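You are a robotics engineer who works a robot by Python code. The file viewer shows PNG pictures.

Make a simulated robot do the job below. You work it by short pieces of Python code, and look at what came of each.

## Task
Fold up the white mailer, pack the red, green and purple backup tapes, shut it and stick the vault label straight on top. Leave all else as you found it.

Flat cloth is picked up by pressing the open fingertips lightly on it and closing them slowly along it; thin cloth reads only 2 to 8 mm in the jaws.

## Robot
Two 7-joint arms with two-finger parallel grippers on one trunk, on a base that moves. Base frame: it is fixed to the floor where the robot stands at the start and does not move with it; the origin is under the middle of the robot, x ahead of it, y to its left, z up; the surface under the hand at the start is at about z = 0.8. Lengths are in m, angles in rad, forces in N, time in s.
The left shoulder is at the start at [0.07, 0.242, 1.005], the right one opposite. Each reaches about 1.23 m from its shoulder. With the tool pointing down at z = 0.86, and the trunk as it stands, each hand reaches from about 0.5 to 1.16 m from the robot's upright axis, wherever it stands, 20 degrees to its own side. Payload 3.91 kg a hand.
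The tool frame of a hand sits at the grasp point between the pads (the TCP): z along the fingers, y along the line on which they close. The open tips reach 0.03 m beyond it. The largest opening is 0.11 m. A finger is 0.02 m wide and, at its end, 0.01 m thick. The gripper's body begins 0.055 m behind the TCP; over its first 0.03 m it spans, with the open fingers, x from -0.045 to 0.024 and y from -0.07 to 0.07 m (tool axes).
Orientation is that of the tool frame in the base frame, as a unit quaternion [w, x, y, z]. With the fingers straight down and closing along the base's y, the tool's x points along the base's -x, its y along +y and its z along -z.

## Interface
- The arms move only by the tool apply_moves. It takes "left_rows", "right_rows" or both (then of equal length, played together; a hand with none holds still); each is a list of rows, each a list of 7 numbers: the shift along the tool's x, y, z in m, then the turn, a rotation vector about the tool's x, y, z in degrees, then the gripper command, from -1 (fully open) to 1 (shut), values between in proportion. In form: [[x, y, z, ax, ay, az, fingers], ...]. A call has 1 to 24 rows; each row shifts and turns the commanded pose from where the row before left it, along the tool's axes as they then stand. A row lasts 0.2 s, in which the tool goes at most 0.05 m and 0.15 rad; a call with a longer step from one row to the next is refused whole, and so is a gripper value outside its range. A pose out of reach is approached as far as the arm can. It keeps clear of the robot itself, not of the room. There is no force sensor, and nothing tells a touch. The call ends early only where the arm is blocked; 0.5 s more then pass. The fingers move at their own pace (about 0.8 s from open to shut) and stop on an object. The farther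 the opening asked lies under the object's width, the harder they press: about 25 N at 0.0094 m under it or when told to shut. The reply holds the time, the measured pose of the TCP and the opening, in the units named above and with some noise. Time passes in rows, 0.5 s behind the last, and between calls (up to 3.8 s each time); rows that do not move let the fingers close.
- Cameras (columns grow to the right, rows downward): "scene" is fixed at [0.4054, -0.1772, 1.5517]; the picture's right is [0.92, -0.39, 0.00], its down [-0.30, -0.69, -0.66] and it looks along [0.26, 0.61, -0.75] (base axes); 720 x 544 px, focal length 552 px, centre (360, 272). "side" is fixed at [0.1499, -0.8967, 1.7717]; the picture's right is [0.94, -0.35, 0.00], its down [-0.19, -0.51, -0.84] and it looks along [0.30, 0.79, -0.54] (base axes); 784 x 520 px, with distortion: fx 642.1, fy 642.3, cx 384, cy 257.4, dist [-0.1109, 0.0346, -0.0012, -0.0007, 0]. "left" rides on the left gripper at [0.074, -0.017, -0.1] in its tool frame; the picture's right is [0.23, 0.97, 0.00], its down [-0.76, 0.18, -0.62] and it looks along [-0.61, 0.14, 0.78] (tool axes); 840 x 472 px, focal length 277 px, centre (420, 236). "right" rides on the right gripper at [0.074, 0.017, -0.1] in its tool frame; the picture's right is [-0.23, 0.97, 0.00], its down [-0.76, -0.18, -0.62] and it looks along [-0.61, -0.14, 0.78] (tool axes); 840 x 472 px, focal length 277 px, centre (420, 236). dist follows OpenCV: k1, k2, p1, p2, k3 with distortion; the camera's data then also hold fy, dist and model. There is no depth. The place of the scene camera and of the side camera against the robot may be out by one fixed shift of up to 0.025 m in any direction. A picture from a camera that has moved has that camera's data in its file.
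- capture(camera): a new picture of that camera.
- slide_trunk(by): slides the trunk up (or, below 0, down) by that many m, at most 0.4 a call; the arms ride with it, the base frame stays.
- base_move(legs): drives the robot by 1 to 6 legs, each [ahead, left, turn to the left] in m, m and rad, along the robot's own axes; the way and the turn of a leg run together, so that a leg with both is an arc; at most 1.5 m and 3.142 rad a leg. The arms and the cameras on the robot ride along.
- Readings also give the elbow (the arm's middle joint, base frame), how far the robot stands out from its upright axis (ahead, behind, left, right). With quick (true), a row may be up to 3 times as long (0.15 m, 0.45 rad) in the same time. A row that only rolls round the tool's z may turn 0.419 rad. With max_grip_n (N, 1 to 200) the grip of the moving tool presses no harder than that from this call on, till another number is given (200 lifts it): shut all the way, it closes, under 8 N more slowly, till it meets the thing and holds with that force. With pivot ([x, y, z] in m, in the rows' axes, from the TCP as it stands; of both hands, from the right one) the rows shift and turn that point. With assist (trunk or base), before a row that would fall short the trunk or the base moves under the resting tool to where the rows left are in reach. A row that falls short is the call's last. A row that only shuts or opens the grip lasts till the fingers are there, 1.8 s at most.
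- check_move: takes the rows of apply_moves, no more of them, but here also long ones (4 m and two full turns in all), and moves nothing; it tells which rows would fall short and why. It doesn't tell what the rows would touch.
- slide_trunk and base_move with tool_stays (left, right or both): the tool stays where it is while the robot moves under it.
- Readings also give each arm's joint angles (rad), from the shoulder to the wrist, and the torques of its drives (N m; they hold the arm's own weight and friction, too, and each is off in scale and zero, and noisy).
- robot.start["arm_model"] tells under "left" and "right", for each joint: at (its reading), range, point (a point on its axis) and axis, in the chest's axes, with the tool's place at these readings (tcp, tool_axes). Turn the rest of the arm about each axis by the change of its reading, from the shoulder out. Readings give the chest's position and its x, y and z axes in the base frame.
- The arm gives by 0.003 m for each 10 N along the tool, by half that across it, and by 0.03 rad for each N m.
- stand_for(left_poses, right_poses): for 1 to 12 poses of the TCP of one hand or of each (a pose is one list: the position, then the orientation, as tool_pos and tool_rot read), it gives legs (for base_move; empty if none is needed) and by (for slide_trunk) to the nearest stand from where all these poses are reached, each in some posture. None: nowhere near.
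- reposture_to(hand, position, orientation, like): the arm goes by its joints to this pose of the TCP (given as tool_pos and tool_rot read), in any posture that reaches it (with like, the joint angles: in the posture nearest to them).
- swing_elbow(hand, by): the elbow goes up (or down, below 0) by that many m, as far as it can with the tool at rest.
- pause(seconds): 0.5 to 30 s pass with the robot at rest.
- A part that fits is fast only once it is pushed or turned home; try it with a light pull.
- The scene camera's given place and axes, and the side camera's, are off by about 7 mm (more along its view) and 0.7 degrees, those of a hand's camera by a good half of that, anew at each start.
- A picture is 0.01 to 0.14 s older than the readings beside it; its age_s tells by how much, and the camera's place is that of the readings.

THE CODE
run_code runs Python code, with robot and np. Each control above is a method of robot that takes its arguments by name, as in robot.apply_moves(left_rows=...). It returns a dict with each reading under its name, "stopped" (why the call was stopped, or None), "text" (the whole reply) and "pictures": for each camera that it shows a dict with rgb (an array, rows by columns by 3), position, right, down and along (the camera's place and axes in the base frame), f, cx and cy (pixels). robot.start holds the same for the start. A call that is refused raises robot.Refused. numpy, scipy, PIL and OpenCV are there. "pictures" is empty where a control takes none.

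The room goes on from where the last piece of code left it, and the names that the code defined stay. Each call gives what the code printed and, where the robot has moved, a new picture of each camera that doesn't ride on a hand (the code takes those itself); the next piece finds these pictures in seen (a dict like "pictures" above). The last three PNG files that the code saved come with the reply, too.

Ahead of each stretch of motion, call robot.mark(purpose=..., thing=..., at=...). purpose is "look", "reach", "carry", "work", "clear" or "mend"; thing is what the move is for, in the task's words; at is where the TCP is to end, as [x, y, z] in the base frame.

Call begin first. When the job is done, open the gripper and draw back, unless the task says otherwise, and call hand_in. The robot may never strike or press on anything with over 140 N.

Request:
begin()

```text
The code runs in /workdir/runs/start0.
clock: 0.0
left_tool_pos: [0.5628, 0.6532, 1.081]
left_tool_rot: [0.0, -0.001, 1.0, 0.0]
left_width: 0.11
left_joint angles: [0.138, 1.787, 0.218, 1.847, 1.88, -1.841, 0.326]
left_joint torques: [12.98, 43.17, 19.48, -4.46, 0.15, 0.37, -0.31]
left_elbow: [0.0887, 0.7676, 1.1309]
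right_tool_pos: [0.7365, 0.0563, 1.0137]
right_tool_rot: [0.0, 0.0, 1.0, 0.0]
right_width: 0.11
right_joint angles: [1.597, 0.351, -1.215, 1.686, -1.508, 1.927, -1.792]
right_joint torques: [49.46, 2.64, 13.47, 0.71, 0.2, -0.11, -0.21]
right_elbow: [0.5911, -0.3951, 1.0322]
trunk travel left (down, up): [-0.45, 0.49]
robot x, y, heading: [0.0036, -0.0029, 0.003]
stands out: [0.79, 0.27, 0.859, 0.478]
chest position: [0.0082, 0.0038, 1.0044]
chest axes: [[1.0, 0.0, -0.0081], [0.0, 1.0, -0.0042], [0.0081, 0.0042, 1.0]]
at 0 s; pictures: scene, side
```

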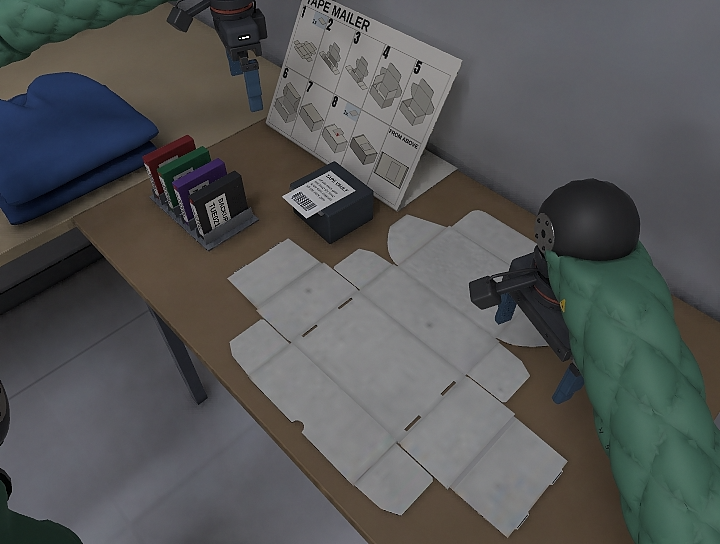

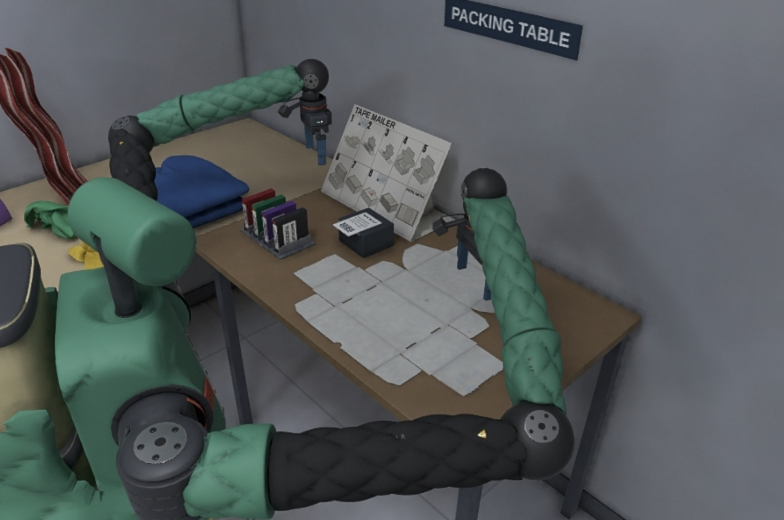

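```python
from PIL import Image
import cv2, json
print(robot.start.keys())
print(robot.start['text'])
print(robot.start['arm_model'])
P={}
for c in ['scene','side','left','right']:
    r=robot.capture(camera=c)
    P[c]=r['pictures'][c]
    print(c,{k:v for k,v in P[c].items() if k!='rgb'})
    Image.fromarray(P[c]['rgb']).save(f'{c}0.png')
im=Image.fromarray(P['scene']['rgb']).crop((255,0,475,220)).resize((1100,1100),Image.LANCZOS); im.save('card.png')
Image.fromarray(P['left']['rgb']).resize((1680,944),Image.LANCZOS).save('l.png')
Image.fromarray(P['right']['rgb']).resize((1680,944),Image.LANCZOS).save('r.png')
```

```text
dict_keys(['stopped', 'text', 'clock', 'left_tool_pos', 'left_tool_rot', 'left_width', 'left_joint angles', 'left_joint torques', 'left_elbow', 'right_tool_pos', 'right_tool_rot', 'right_width', 'right_joint angles', 'right_joint torques', 'right_elbow', 'trunk travel left (down, up)', 'robot x, y, heading', 'stands out', 'chest position', 'chest axes', 'pictures', 'arm_model'])
clock: 0.0
left_tool_pos: [0.5628, 0.6532, 1.081]
left_tool_rot: [0.0, -0.001, 1.0, 0.0]
left_width: 0.11
left_joint angles: [0.138, 1.787, 0.218, 1.847, 1.88, -1.841, 0.326]
left_joint torques: [12.98, 43.17, 19.48, -4.46, 0.15, 0.37, -0.31]
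left_elbow: [0.0887, 0.7676, 1.1309]
right_tool_pos: [0.7365, 0.0563, 1.0137]
right_tool_rot: [0.0, 0.0, 1.0, 0.0]
right_width: 0.11
right_joint angles: [1.597, 0.351, -1.215, 1.686, -1.508, 1.927, -1.792]
right_joint torques: [49.46, 2.64, 13.47, 0.71, 0.2, -0.11, -0.21]
right_elbow: [0.5911, -0.3951, 1.0322]
trunk travel left (down, up): [-0.45, 0.49]
robot x, y, heading: [0.0036, -0.0029, 0.003]
stands out: [0.79, 0.27, 0.859, 0.478]
chest position: [0.0082, 0.0038, 1.0044]
chest axes: [[1.0, 0.0, -0.0081], [0.0, 1.0, -0.0042], [0.0081, 0.0042, 1.0]]
{'left': {'at': [0.13788, 1.78669, 0.21747, 1.84691, 1.87902, -1.84045, 0.32655], 'range': [[-1.15192, 2.96706], [-0.40143, 2.56563], [-2.56563, 2.56563], [0.03491, 2.51327], [-2.86234, 2.86234], [-2.00713, 2.00713], [-3.00197, 3.00197]], 'point': [[0.0619, 0.1516, 0.0019], [0.0619, 0.2383, 0.0022], [0.0568, 0.3966, 0.0373], [0.0797, 0.7642, 0.1321], [0.2332, 0.7488, 0.1878], [0.5416, 0.6429, 0.2822], [0.5425, 0.6433, 0.2272]], 'axis': [[0.0, -1.0, -0.0042], [0.9894, -0.0006, 0.1455], [0.0312, -0.9759, -0.2161], [0.3522, 0.2131, -0.9114], [-0.9085, 0.312, -0.2781], [-0.3213, -0.9469, -0.0127], [-0.0156, -0.0081, 0.9998]], 'slides': [False, False, False, False, False, False, False], 'tcp': [0.5446, 0.6444, 0.0922], 'tool_axes': [[-0.9999, 0.0007, -0.0156], [0.0005, 1.0, 0.0082], [0.0156, 0.0081, -0.9998]]}, 'right': {'at': [1.59698, 0.35133, -1.21423, 1.68651, -1.50744, 1.92632, -1.79158], 'range': [[-1.15192, 2.96706], [-0.40143, 2.56563], [-2.56563, 2.56563], [0.03491, 2.51327], [-2.86234, 2.86234], [-2.00713, 2.00713], [-3.00197, 3.00197]], 'point': [[0.0619, -0.1601, 0.0006], [0.0619, -0.2467, 0.0002], [0.2141, -0.3026, 0.0052], [0.5809, -0.4003, 0.0303], [0.6488, -0.2636, 0.0901], [0.7167, 0.0461, 0.2115], [0.7175, 0.0465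, 0.1565]], 'axis': [[0.0, -1.0, -0.0042], [0.0342, 0.0042, -0.9994], [0.9384, -0.3443, 0.0306], [-0.1521, -0.3317, 0.931], [0.2, 0.9122, 0.3577], [-0.9756, 0.2192, -0.0134], [0.0153, 0.0071, -0.9999]], 'slides': [False, False, False, False, False, False, False], 'tcp': [0.7196, 0.0474, 0.0215], 'tool_axes': [[-0.9999, 0.0001, -0.0153], [0.0, 1.0, 0.0071], [0.0153, 0.0071, -0.9999]]}}
scene {'position': array([ 0.4054, -0.1772,  1.5517]), 'right': array([ 0.9187, -0.3948,  0.    ]), 'down': array([-0.297 , -0.6911, -0.6589]), 'along': array([ 0.2601,  0.6053, -0.7523]), 'f': 552.4, 'cx': 360.0, 'cy': 272.0, 'age_s': 0.073}
side {'position': array([ 0.1499, -0.8967,  1.7717]), 'right': array([ 0.935 , -0.3546,  0.    ]), 'down': array([-0.1927, -0.508 , -0.8395]), 'along': array([ 0.2977,  0.785 , -0.5433]), 'f': 642.1, 'cx': 384.0, 'cy': 257.4, 'fy': 642.3, 'dist': array([-0.1109,  0.0346, -0.0012, -0.0007,  0.    ]), 'model': 'radial', 'age_s': 0.057}
left {'position': array([0.4873, 0.6359, 1.1826]), 'right': array([-2.255e-01,  9.743e-01,  4.000e-04]), 'down': array([0.7625, 0.1762, 0.6225]), 'along': array([ 0.6064,  0.1407, -0.7826]), 'f': 276.7, 'cx': 420.0, 'cy': 236.0, 'age_s': 0.019}
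right {'position': array([0.6631, 0.0726, 1.1128]), 'right': array([ 0.2272,  0.9738, -0.0013]), 'down': array([ 0.7626, -0.1771,  0.6221]), 'along': array([ 0.6056, -0.1423, -0.7829]), 'f': 276.7, 'cx': 420.0, 'cy': 236.0, 'age_s': 0.042}
at 0 s; pictures: card.png, l.png, r.png
```

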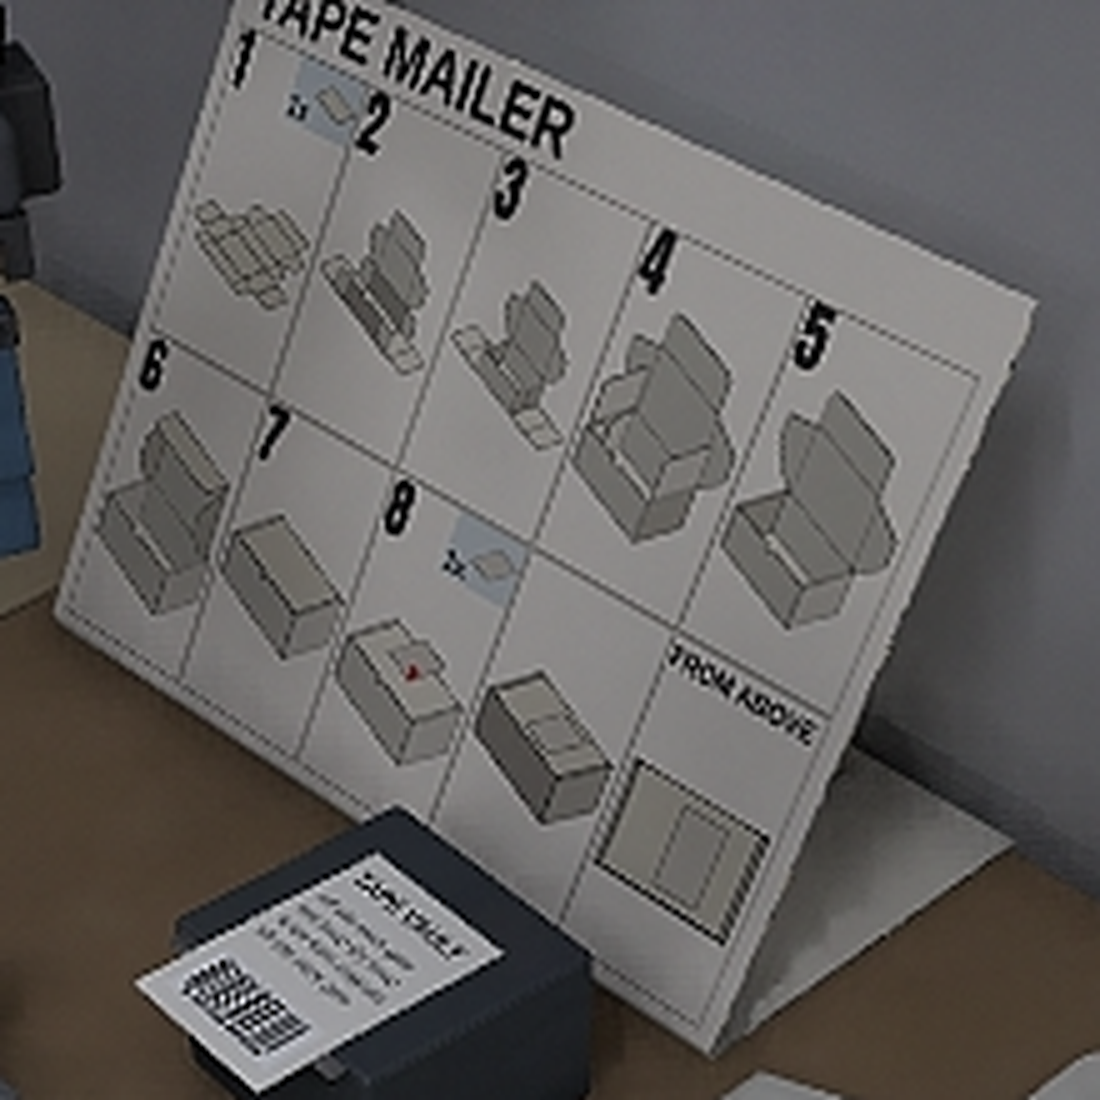

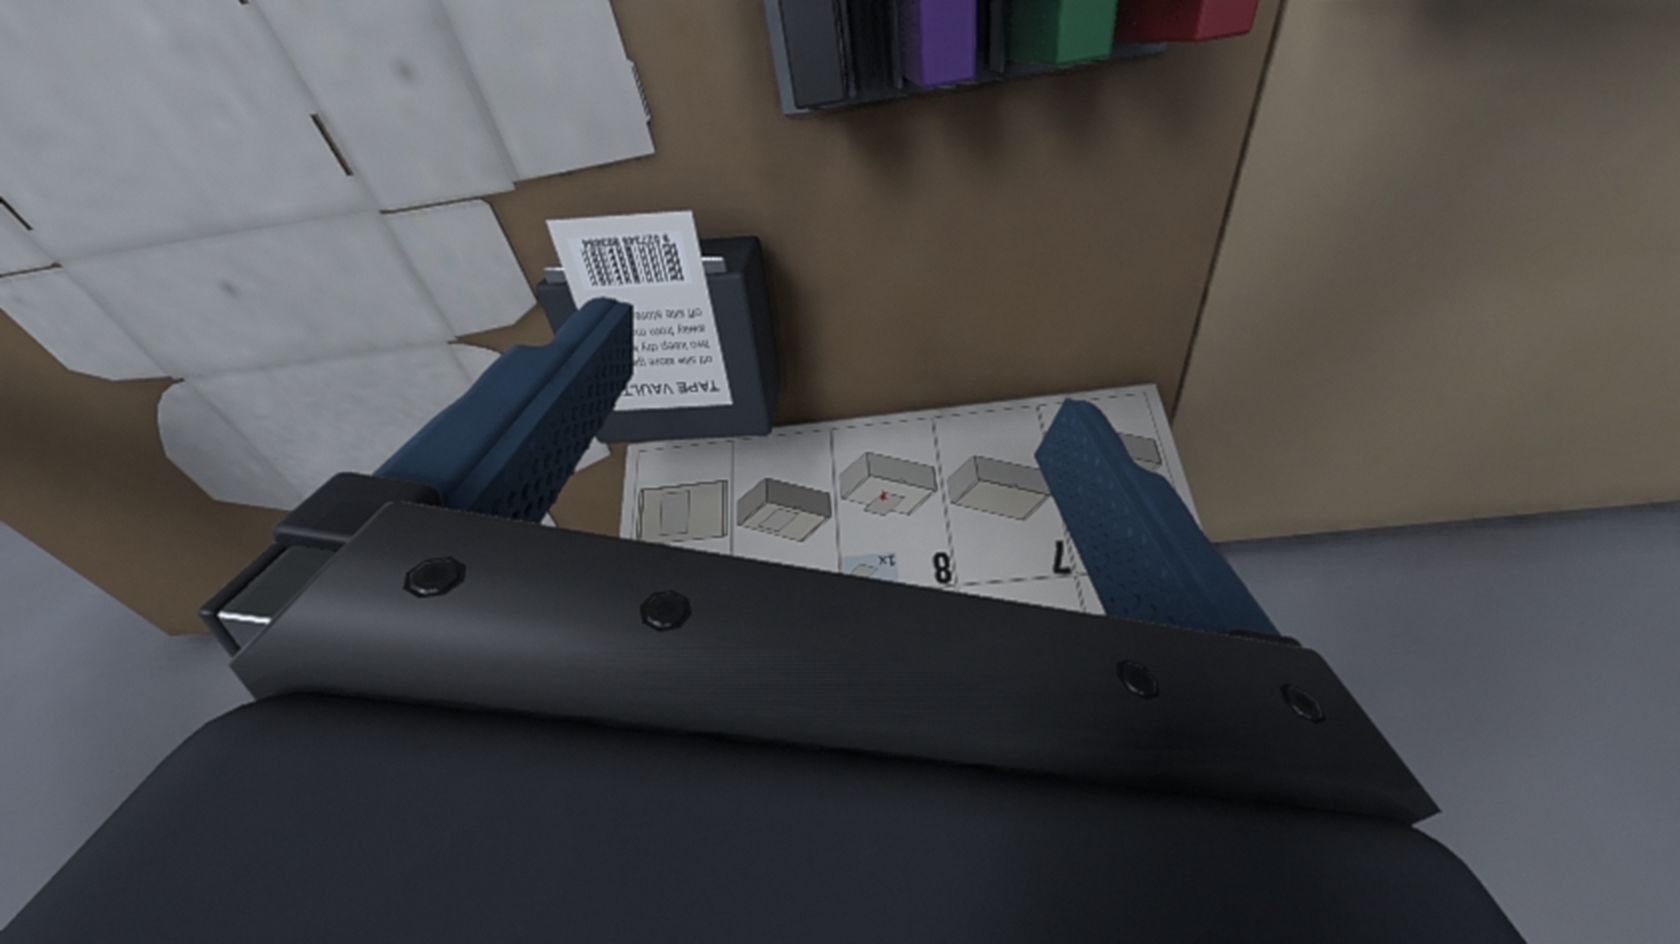

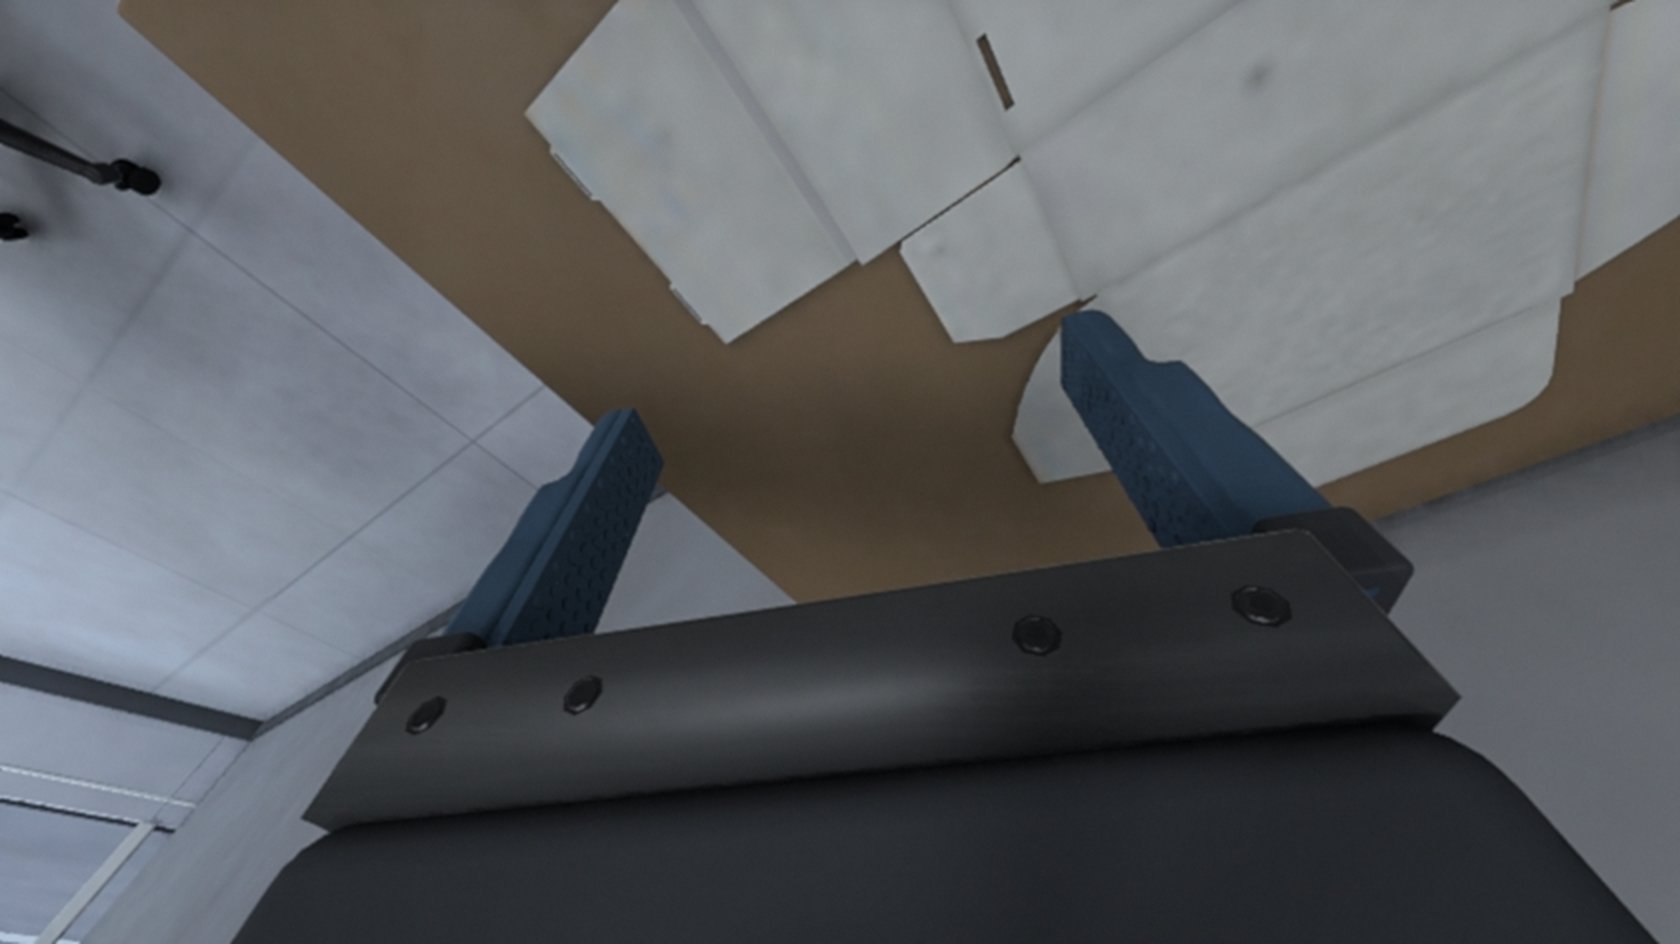

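```python
from scipy.spatial.transform import Rotation as Rot
def proj(cam,X):
    X=np.asarray(X,float); d=X-cam['position']
    x=d@cam['right']; y=d@cam['down']; z=d@cam['along']
    x=x/z;y=y/z
    if 'dist' in cam:
        k1,k2,p1,p2,k3=cam['dist']; r2=x*x+y*y; s=1+k1*r2+k2*r2**2+k3*r2**3
        x,y=x*s+2*p1*x*y+p2*(r2+2*x*x), y*s+p1*(r2+2*y*y)+2*p2*x*y
    u=cam['cx']+cam['f']*x; v=cam['cy']+cam.get('fy',cam['f'])*y
    u=np.where(z>0.005,u,-1e4)
    return np.stack([u,v],-1)
def ray(cam,uv):
    x=(uv[0]-cam['cx'])/cam['f']; y=(uv[1]-cam['cy'])/cam.get('fy',cam['f'])
    if 'dist' in cam:
        x,y=cv2.undistortPoints(np.array([[[x,y]]],float),np.eye(3),np.array(cam['dist'],float))[0,0]
    d=cam['along']+x*cam['right']+y*cam['down']; return d/np.linalg.norm(d)
def onz(cam,uv,z=0.8):
    d=ray(cam,uv); return cam['position']+d*(z-cam['position'][2])/d[2]
def tri(obs):
    A=np.zeros((3,3));b=np.zeros(3)
    for cam,uv in obs:
        d=ray(cam,uv);M=np.eye(3)-np.outer(d,d);A+=M;b+=M@cam['position']
    X=np.linalg.solve(A,b)
    return X,[np.round(proj(c,X)-np.array(uv),1) for c,uv in obs]
def ortho(cam,x0,x1,y0,y1,z=0.8,res=0.0007,grid=0.05):
    # up = +x, left=+y
    xs=np.arange(x1,x0,-res); ys=np.arange(y1,y0,-res)
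    X,Y=np.meshgrid(xs,ys,indexing='ij')
    uv=proj(cam,np.stack([X,Y,np.full_like(X,z)],-1)).astype(np.float32)
    im=cv2.remap(cam['rgb'],uv[...,0]-0.5,uv[...,1]-0.5,cv2.INTER_CUBIC)
    im=np.ascontiguousarray(im)
    if grid:
        for x in np.arange(np.ceil(x0/grid)*grid,x1,grid):
            r=int(round((x1-x)/res)); cv2.line(im,(0,r),(12,r),(255,255,0),1); cv2.putText(im,f'{x:.2f}',(14,r+4),0,0.4,(255,255,0),1)
            for y in np.arange(np.ceil(y0/grid)*grid,y1,grid):
                c=int(round((y1-y)/res)); cv2.circle(im,(c,r),1,(255,0,0),-1)
        for y in np.arange(np.ceil(y0/grid)*grid,y1,grid):
            c=int(round((y1-y)/res)); cv2.line(im,(c,0),(c,12),(255,255,0),1); cv2.putText(im,f'{y:.2f}',(c-14,24),0,0.4,(255,255,0),1)
    return im
def save(im,n): Image.fromarray(im).save(n)
def avg(c,n=8):
    L=[robot.capture(camera=c)['pictures'][c] for i in range(n)]
    p=dict(L[0]); p['rgb']=np.mean([l['rgb'].astype(float) for l in L],0).round().astype(np.uint8)
    for k in ['position','right','down','along']: p[k]=np.mean([l[k] for l in L],0)
    return p
P0={c:avg(c,4) for c in ['scene','side','left','right']}
save(ortho(P0['scene'],0.3,1.0,-0.15,0.9,res=0.0007),'o1.png')
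save(ortho(P0['right'],0.3,1.0,-0.15,0.9,res=0.0007),'o2.png')
save(ortho(P0['left'],0.3,1.0,-0.15,0.9,res=0.0007),'o3.png')
print(robot.capture(camera='scene')['clock'])
```

```text
Traceback (most recent call last):
  File "code2", line 51, in <module>
    print(robot.capture(camera='scene')['clock'])
          ~~~~~~~~~~~~~~~~~~~~~~~~~~~~~^^^^^^^^^
KeyError: 'clock'
at 0 s; pictures: o1.png, o2.png, o3.png
```

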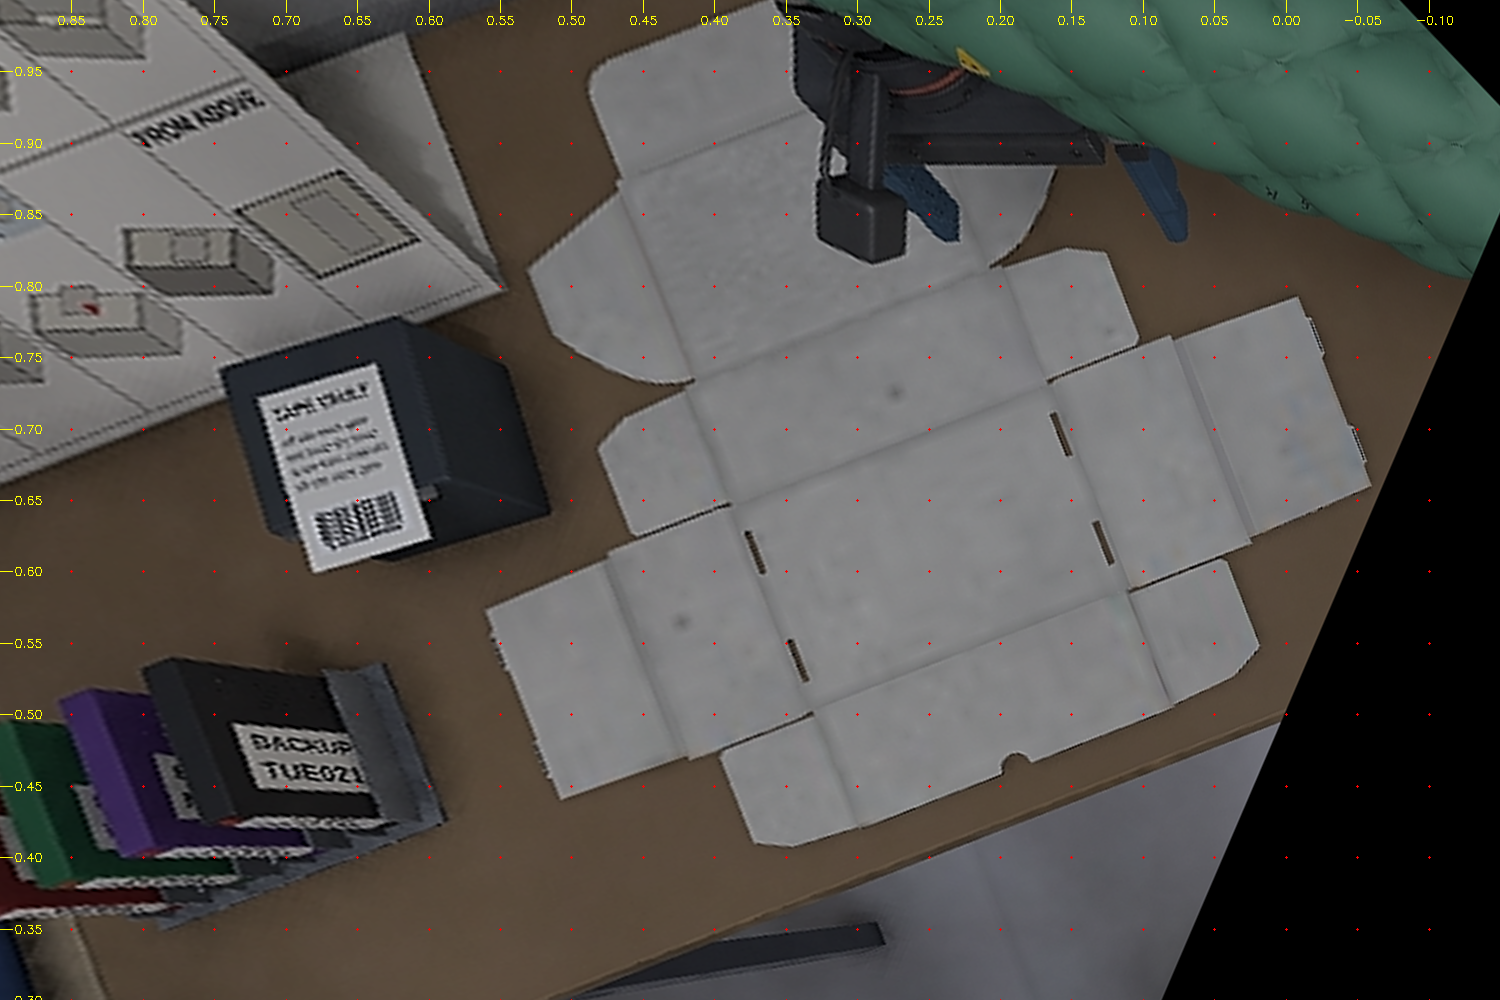

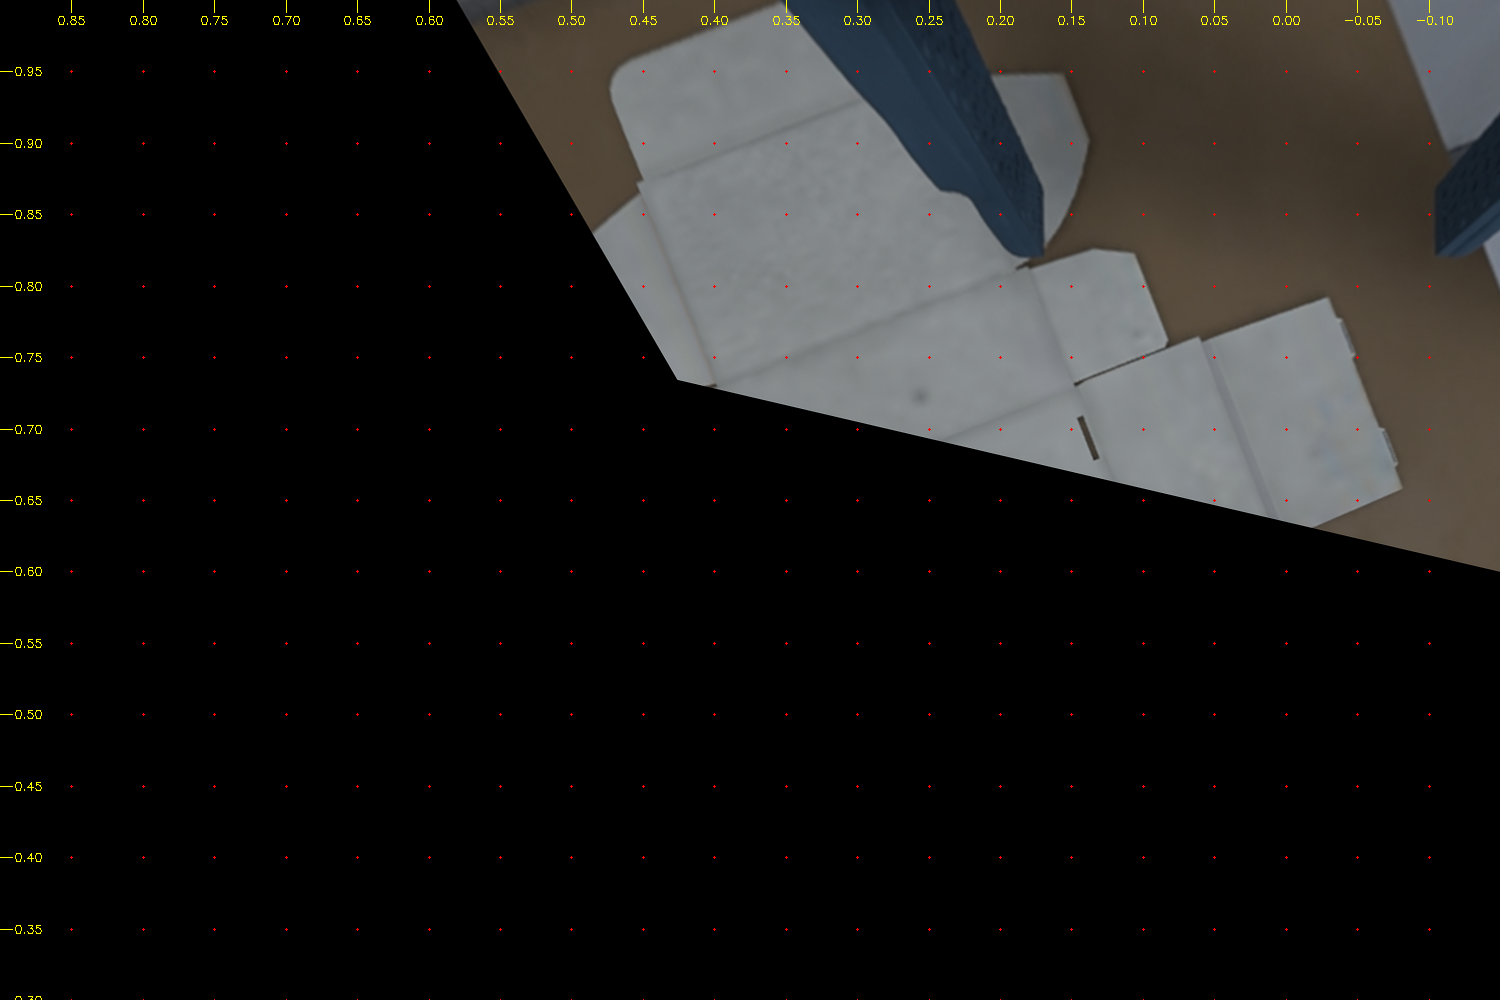

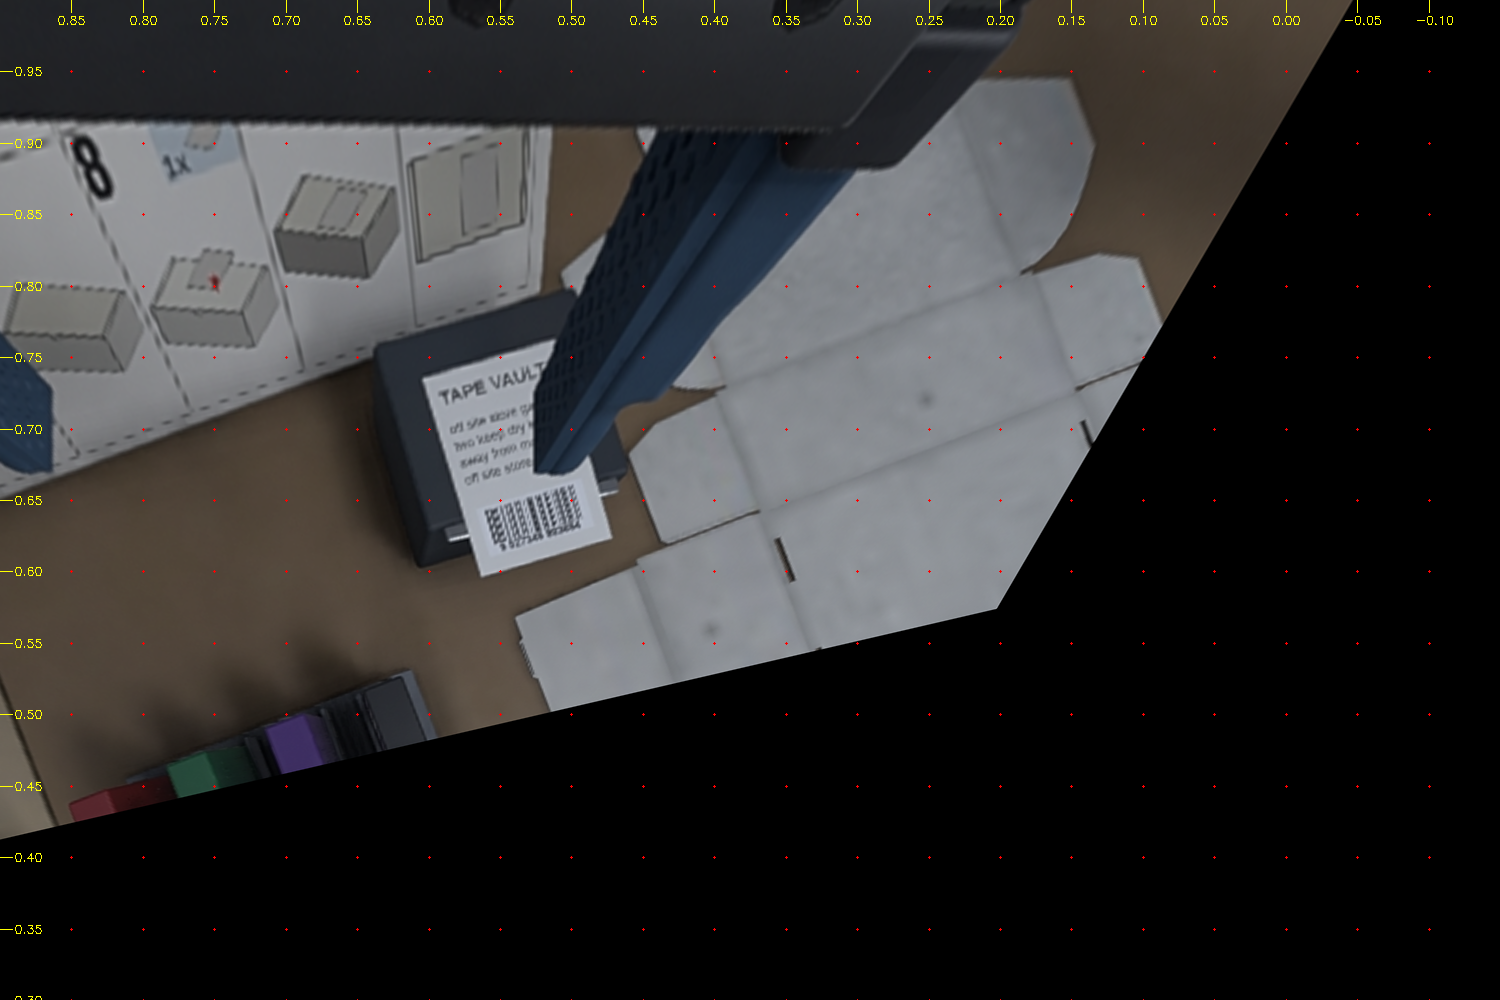

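```python
def zoom(cam,x0,y0,x1,y1,s,name,gain=1.0,pts=None,step=None):
    im=cam['rgb'] if isinstance(cam,dict) else cam
    a=Image.fromarray(im).crop((x0,y0,x1,y1)).resize((int((x1-x0)*s),int((y1-y0)*s)),Image.BICUBIC)
    a=np.clip(np.array(a).astype(float)*gain,0,255).astype(np.uint8)
    step=step or (10 if s>=6 else 20)
    for x in range(int(np.ceil(x0/step)*step),x1,step):
        c=int((x-x0)*s); cv2.line(a,(c,0),(c,8),(255,255,0),1); cv2.putText(a,str(x),(c-12,20),0,0.4,(255,255,0),1)
    for y in range(int(np.ceil(y0/step)*step),y1,step):
        r=int((y-y0)*s); cv2.line(a,(0,r),(8,r),(255,255,0),1); cv2.putText(a,str(y),(10,r+4),0,0.4,(255,255,0),1)
    if pts is not None:
        for p in pts:
            cv2.circle(a,(int((p[0]-x0)*s),int((p[1]-y0)*s)),2,(255,0,0),-1)
    if name: save(a,name)
    return a
zoom(P0['scene'],210,190,590,544,4,'z1.png',1.4)
zoom(P0['side'],230,180,520,410,5,'z2.png',1.4)
zoom(P0['right'],250,0,560,260,5,'z3.png',1.4)
```

```text
at 0 s; pictures: z1.png, z2.png, z3.png
```

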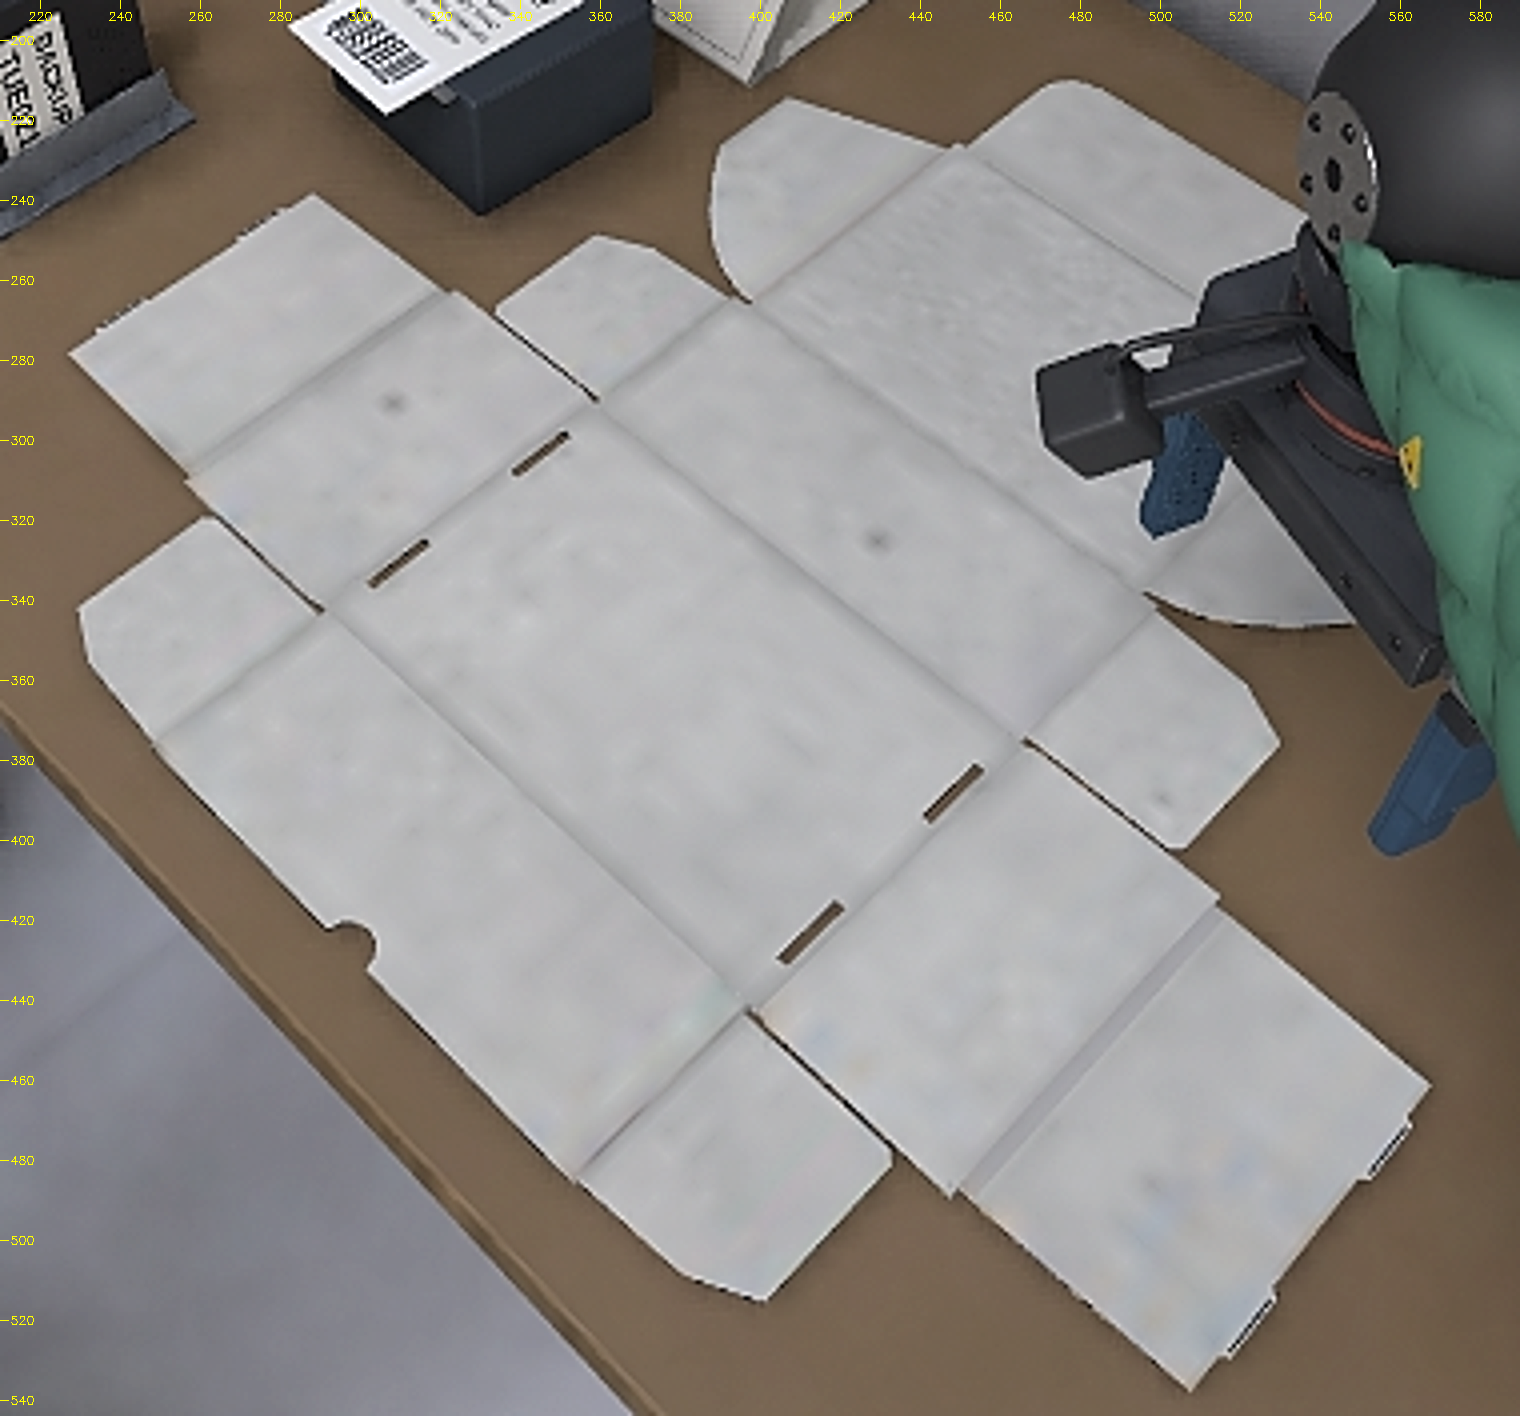

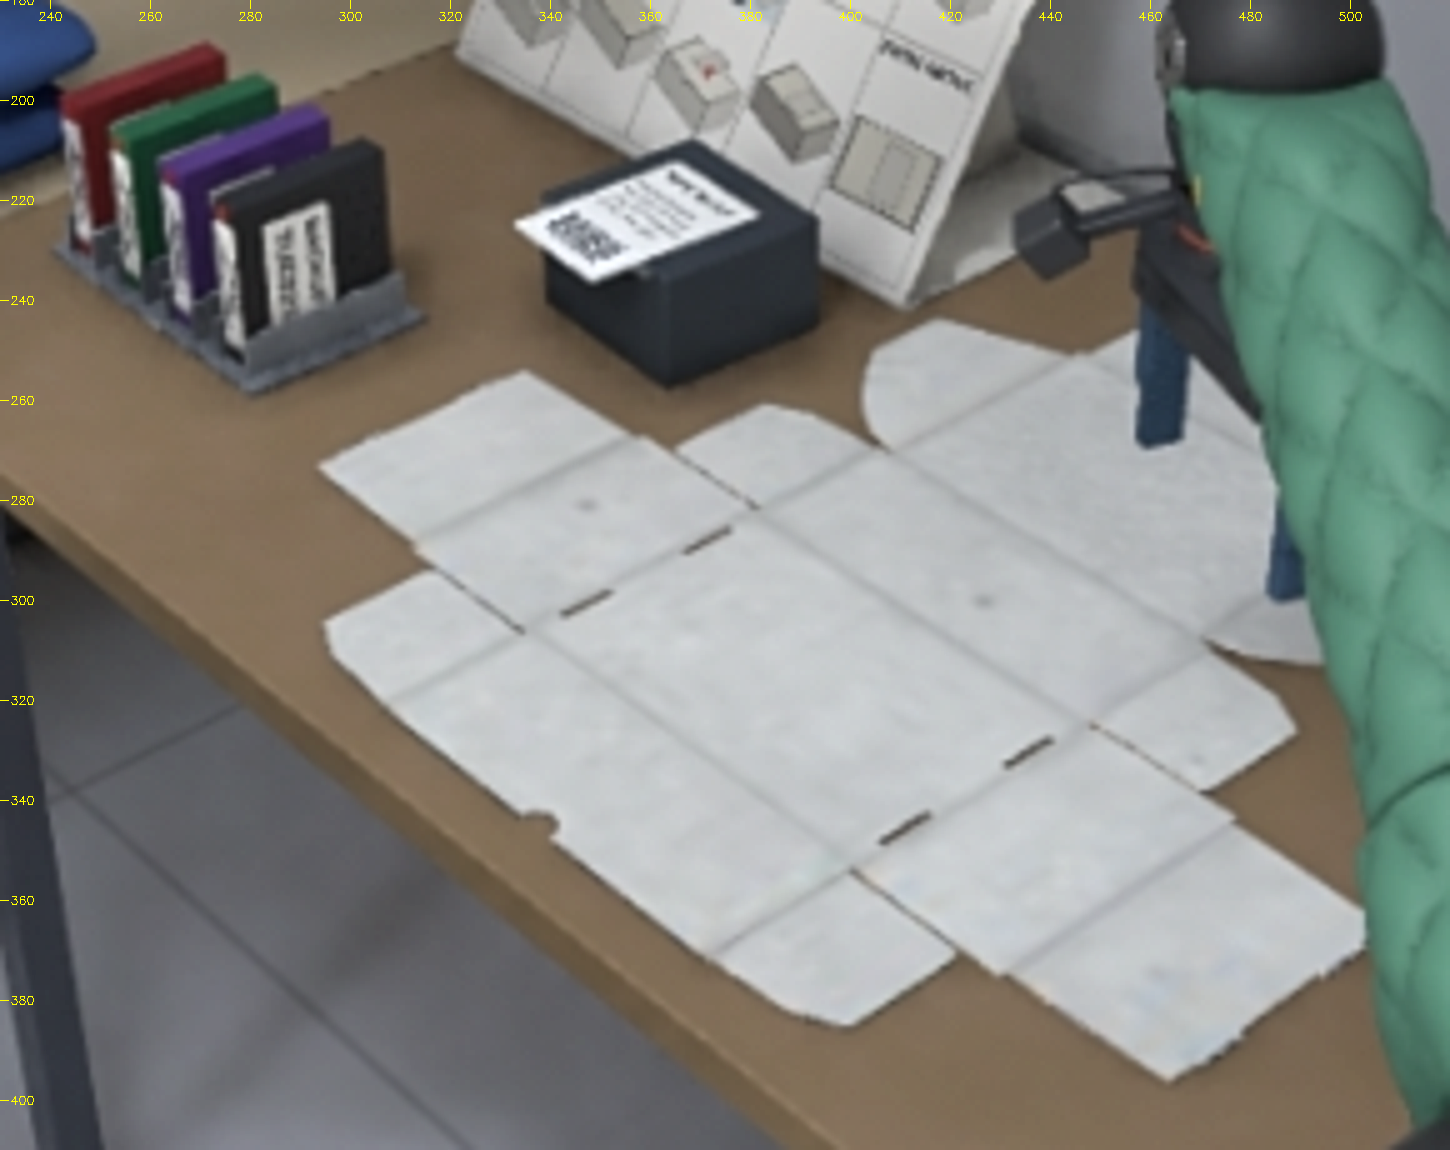

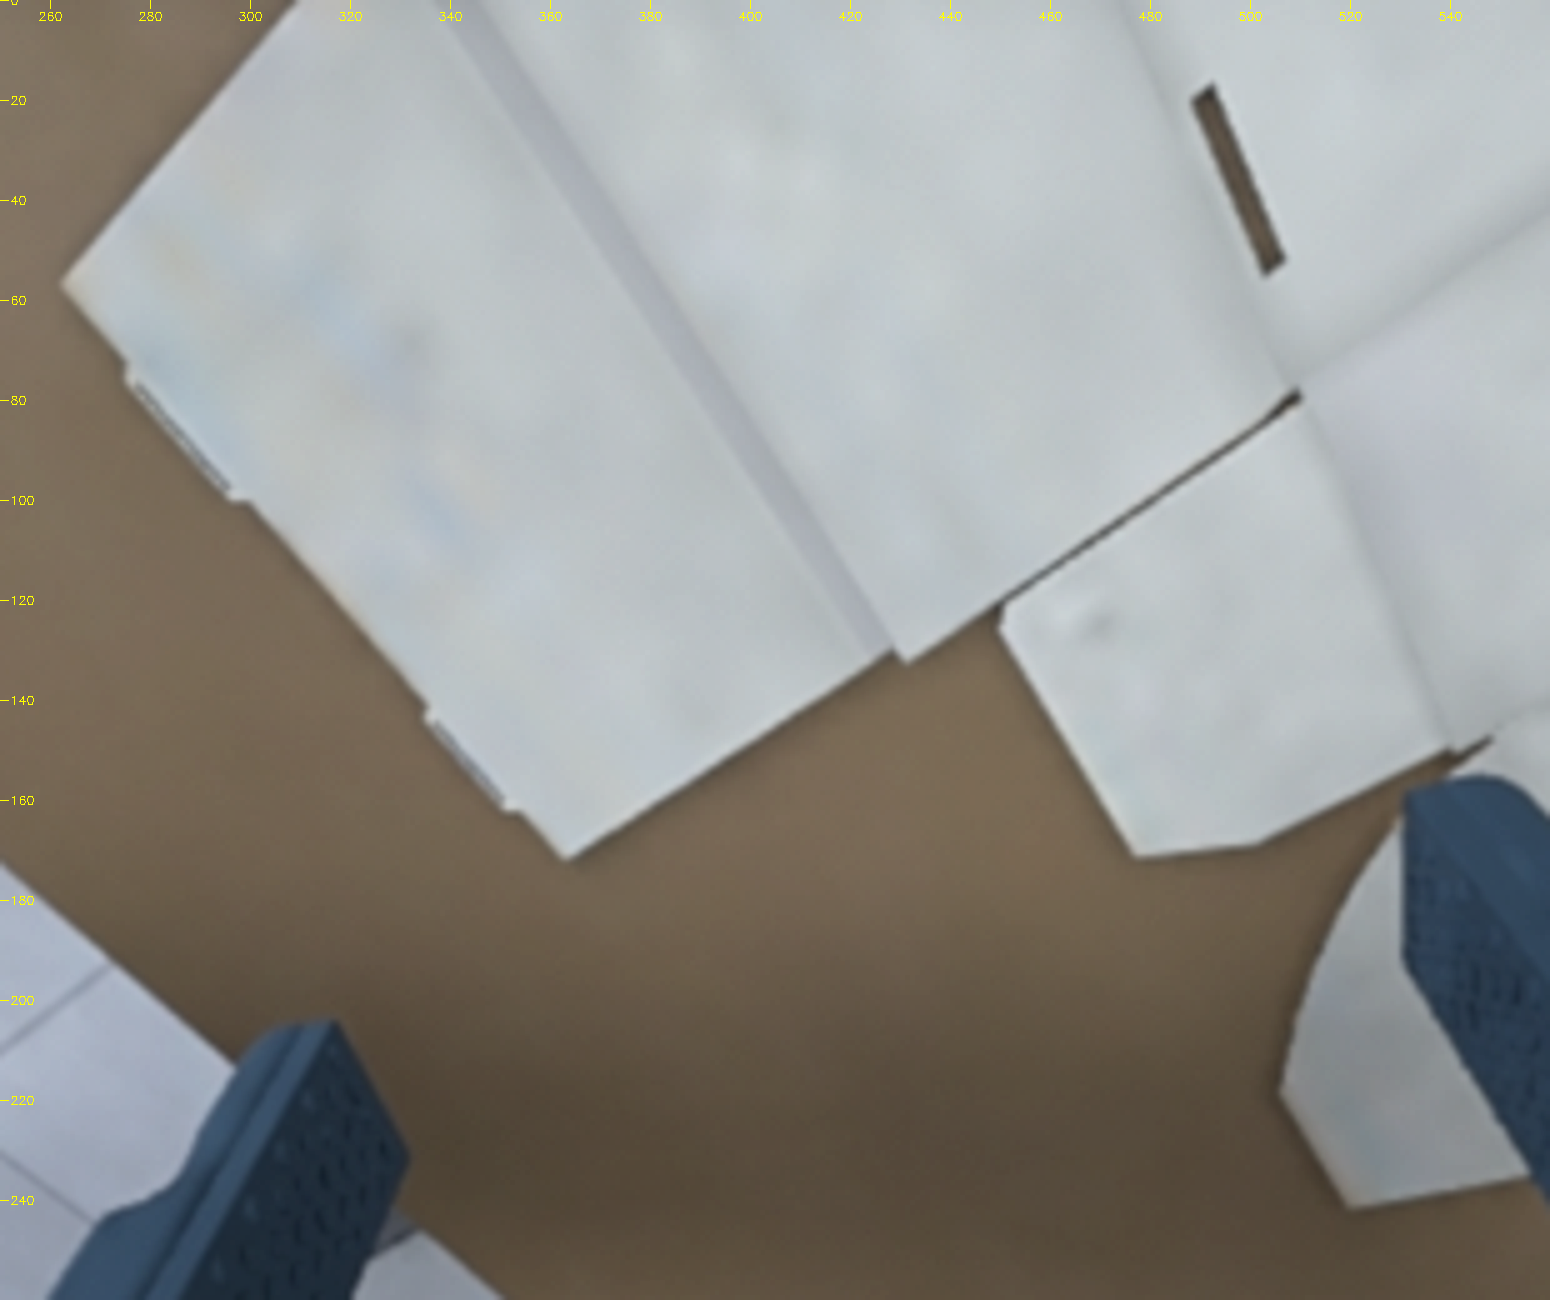

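```python
zoom(P0['left'],0,0,400,280,4,'z1.png',1.4)
zoom(P0['right'],520,0,840,260,5,'z2.png',1.4)
zoom(P0['scene'],130,100,410,270,6,'z3.png',1.6)
```

```text
at 0 s; pictures: z1.png, z2.png, z3.png
```

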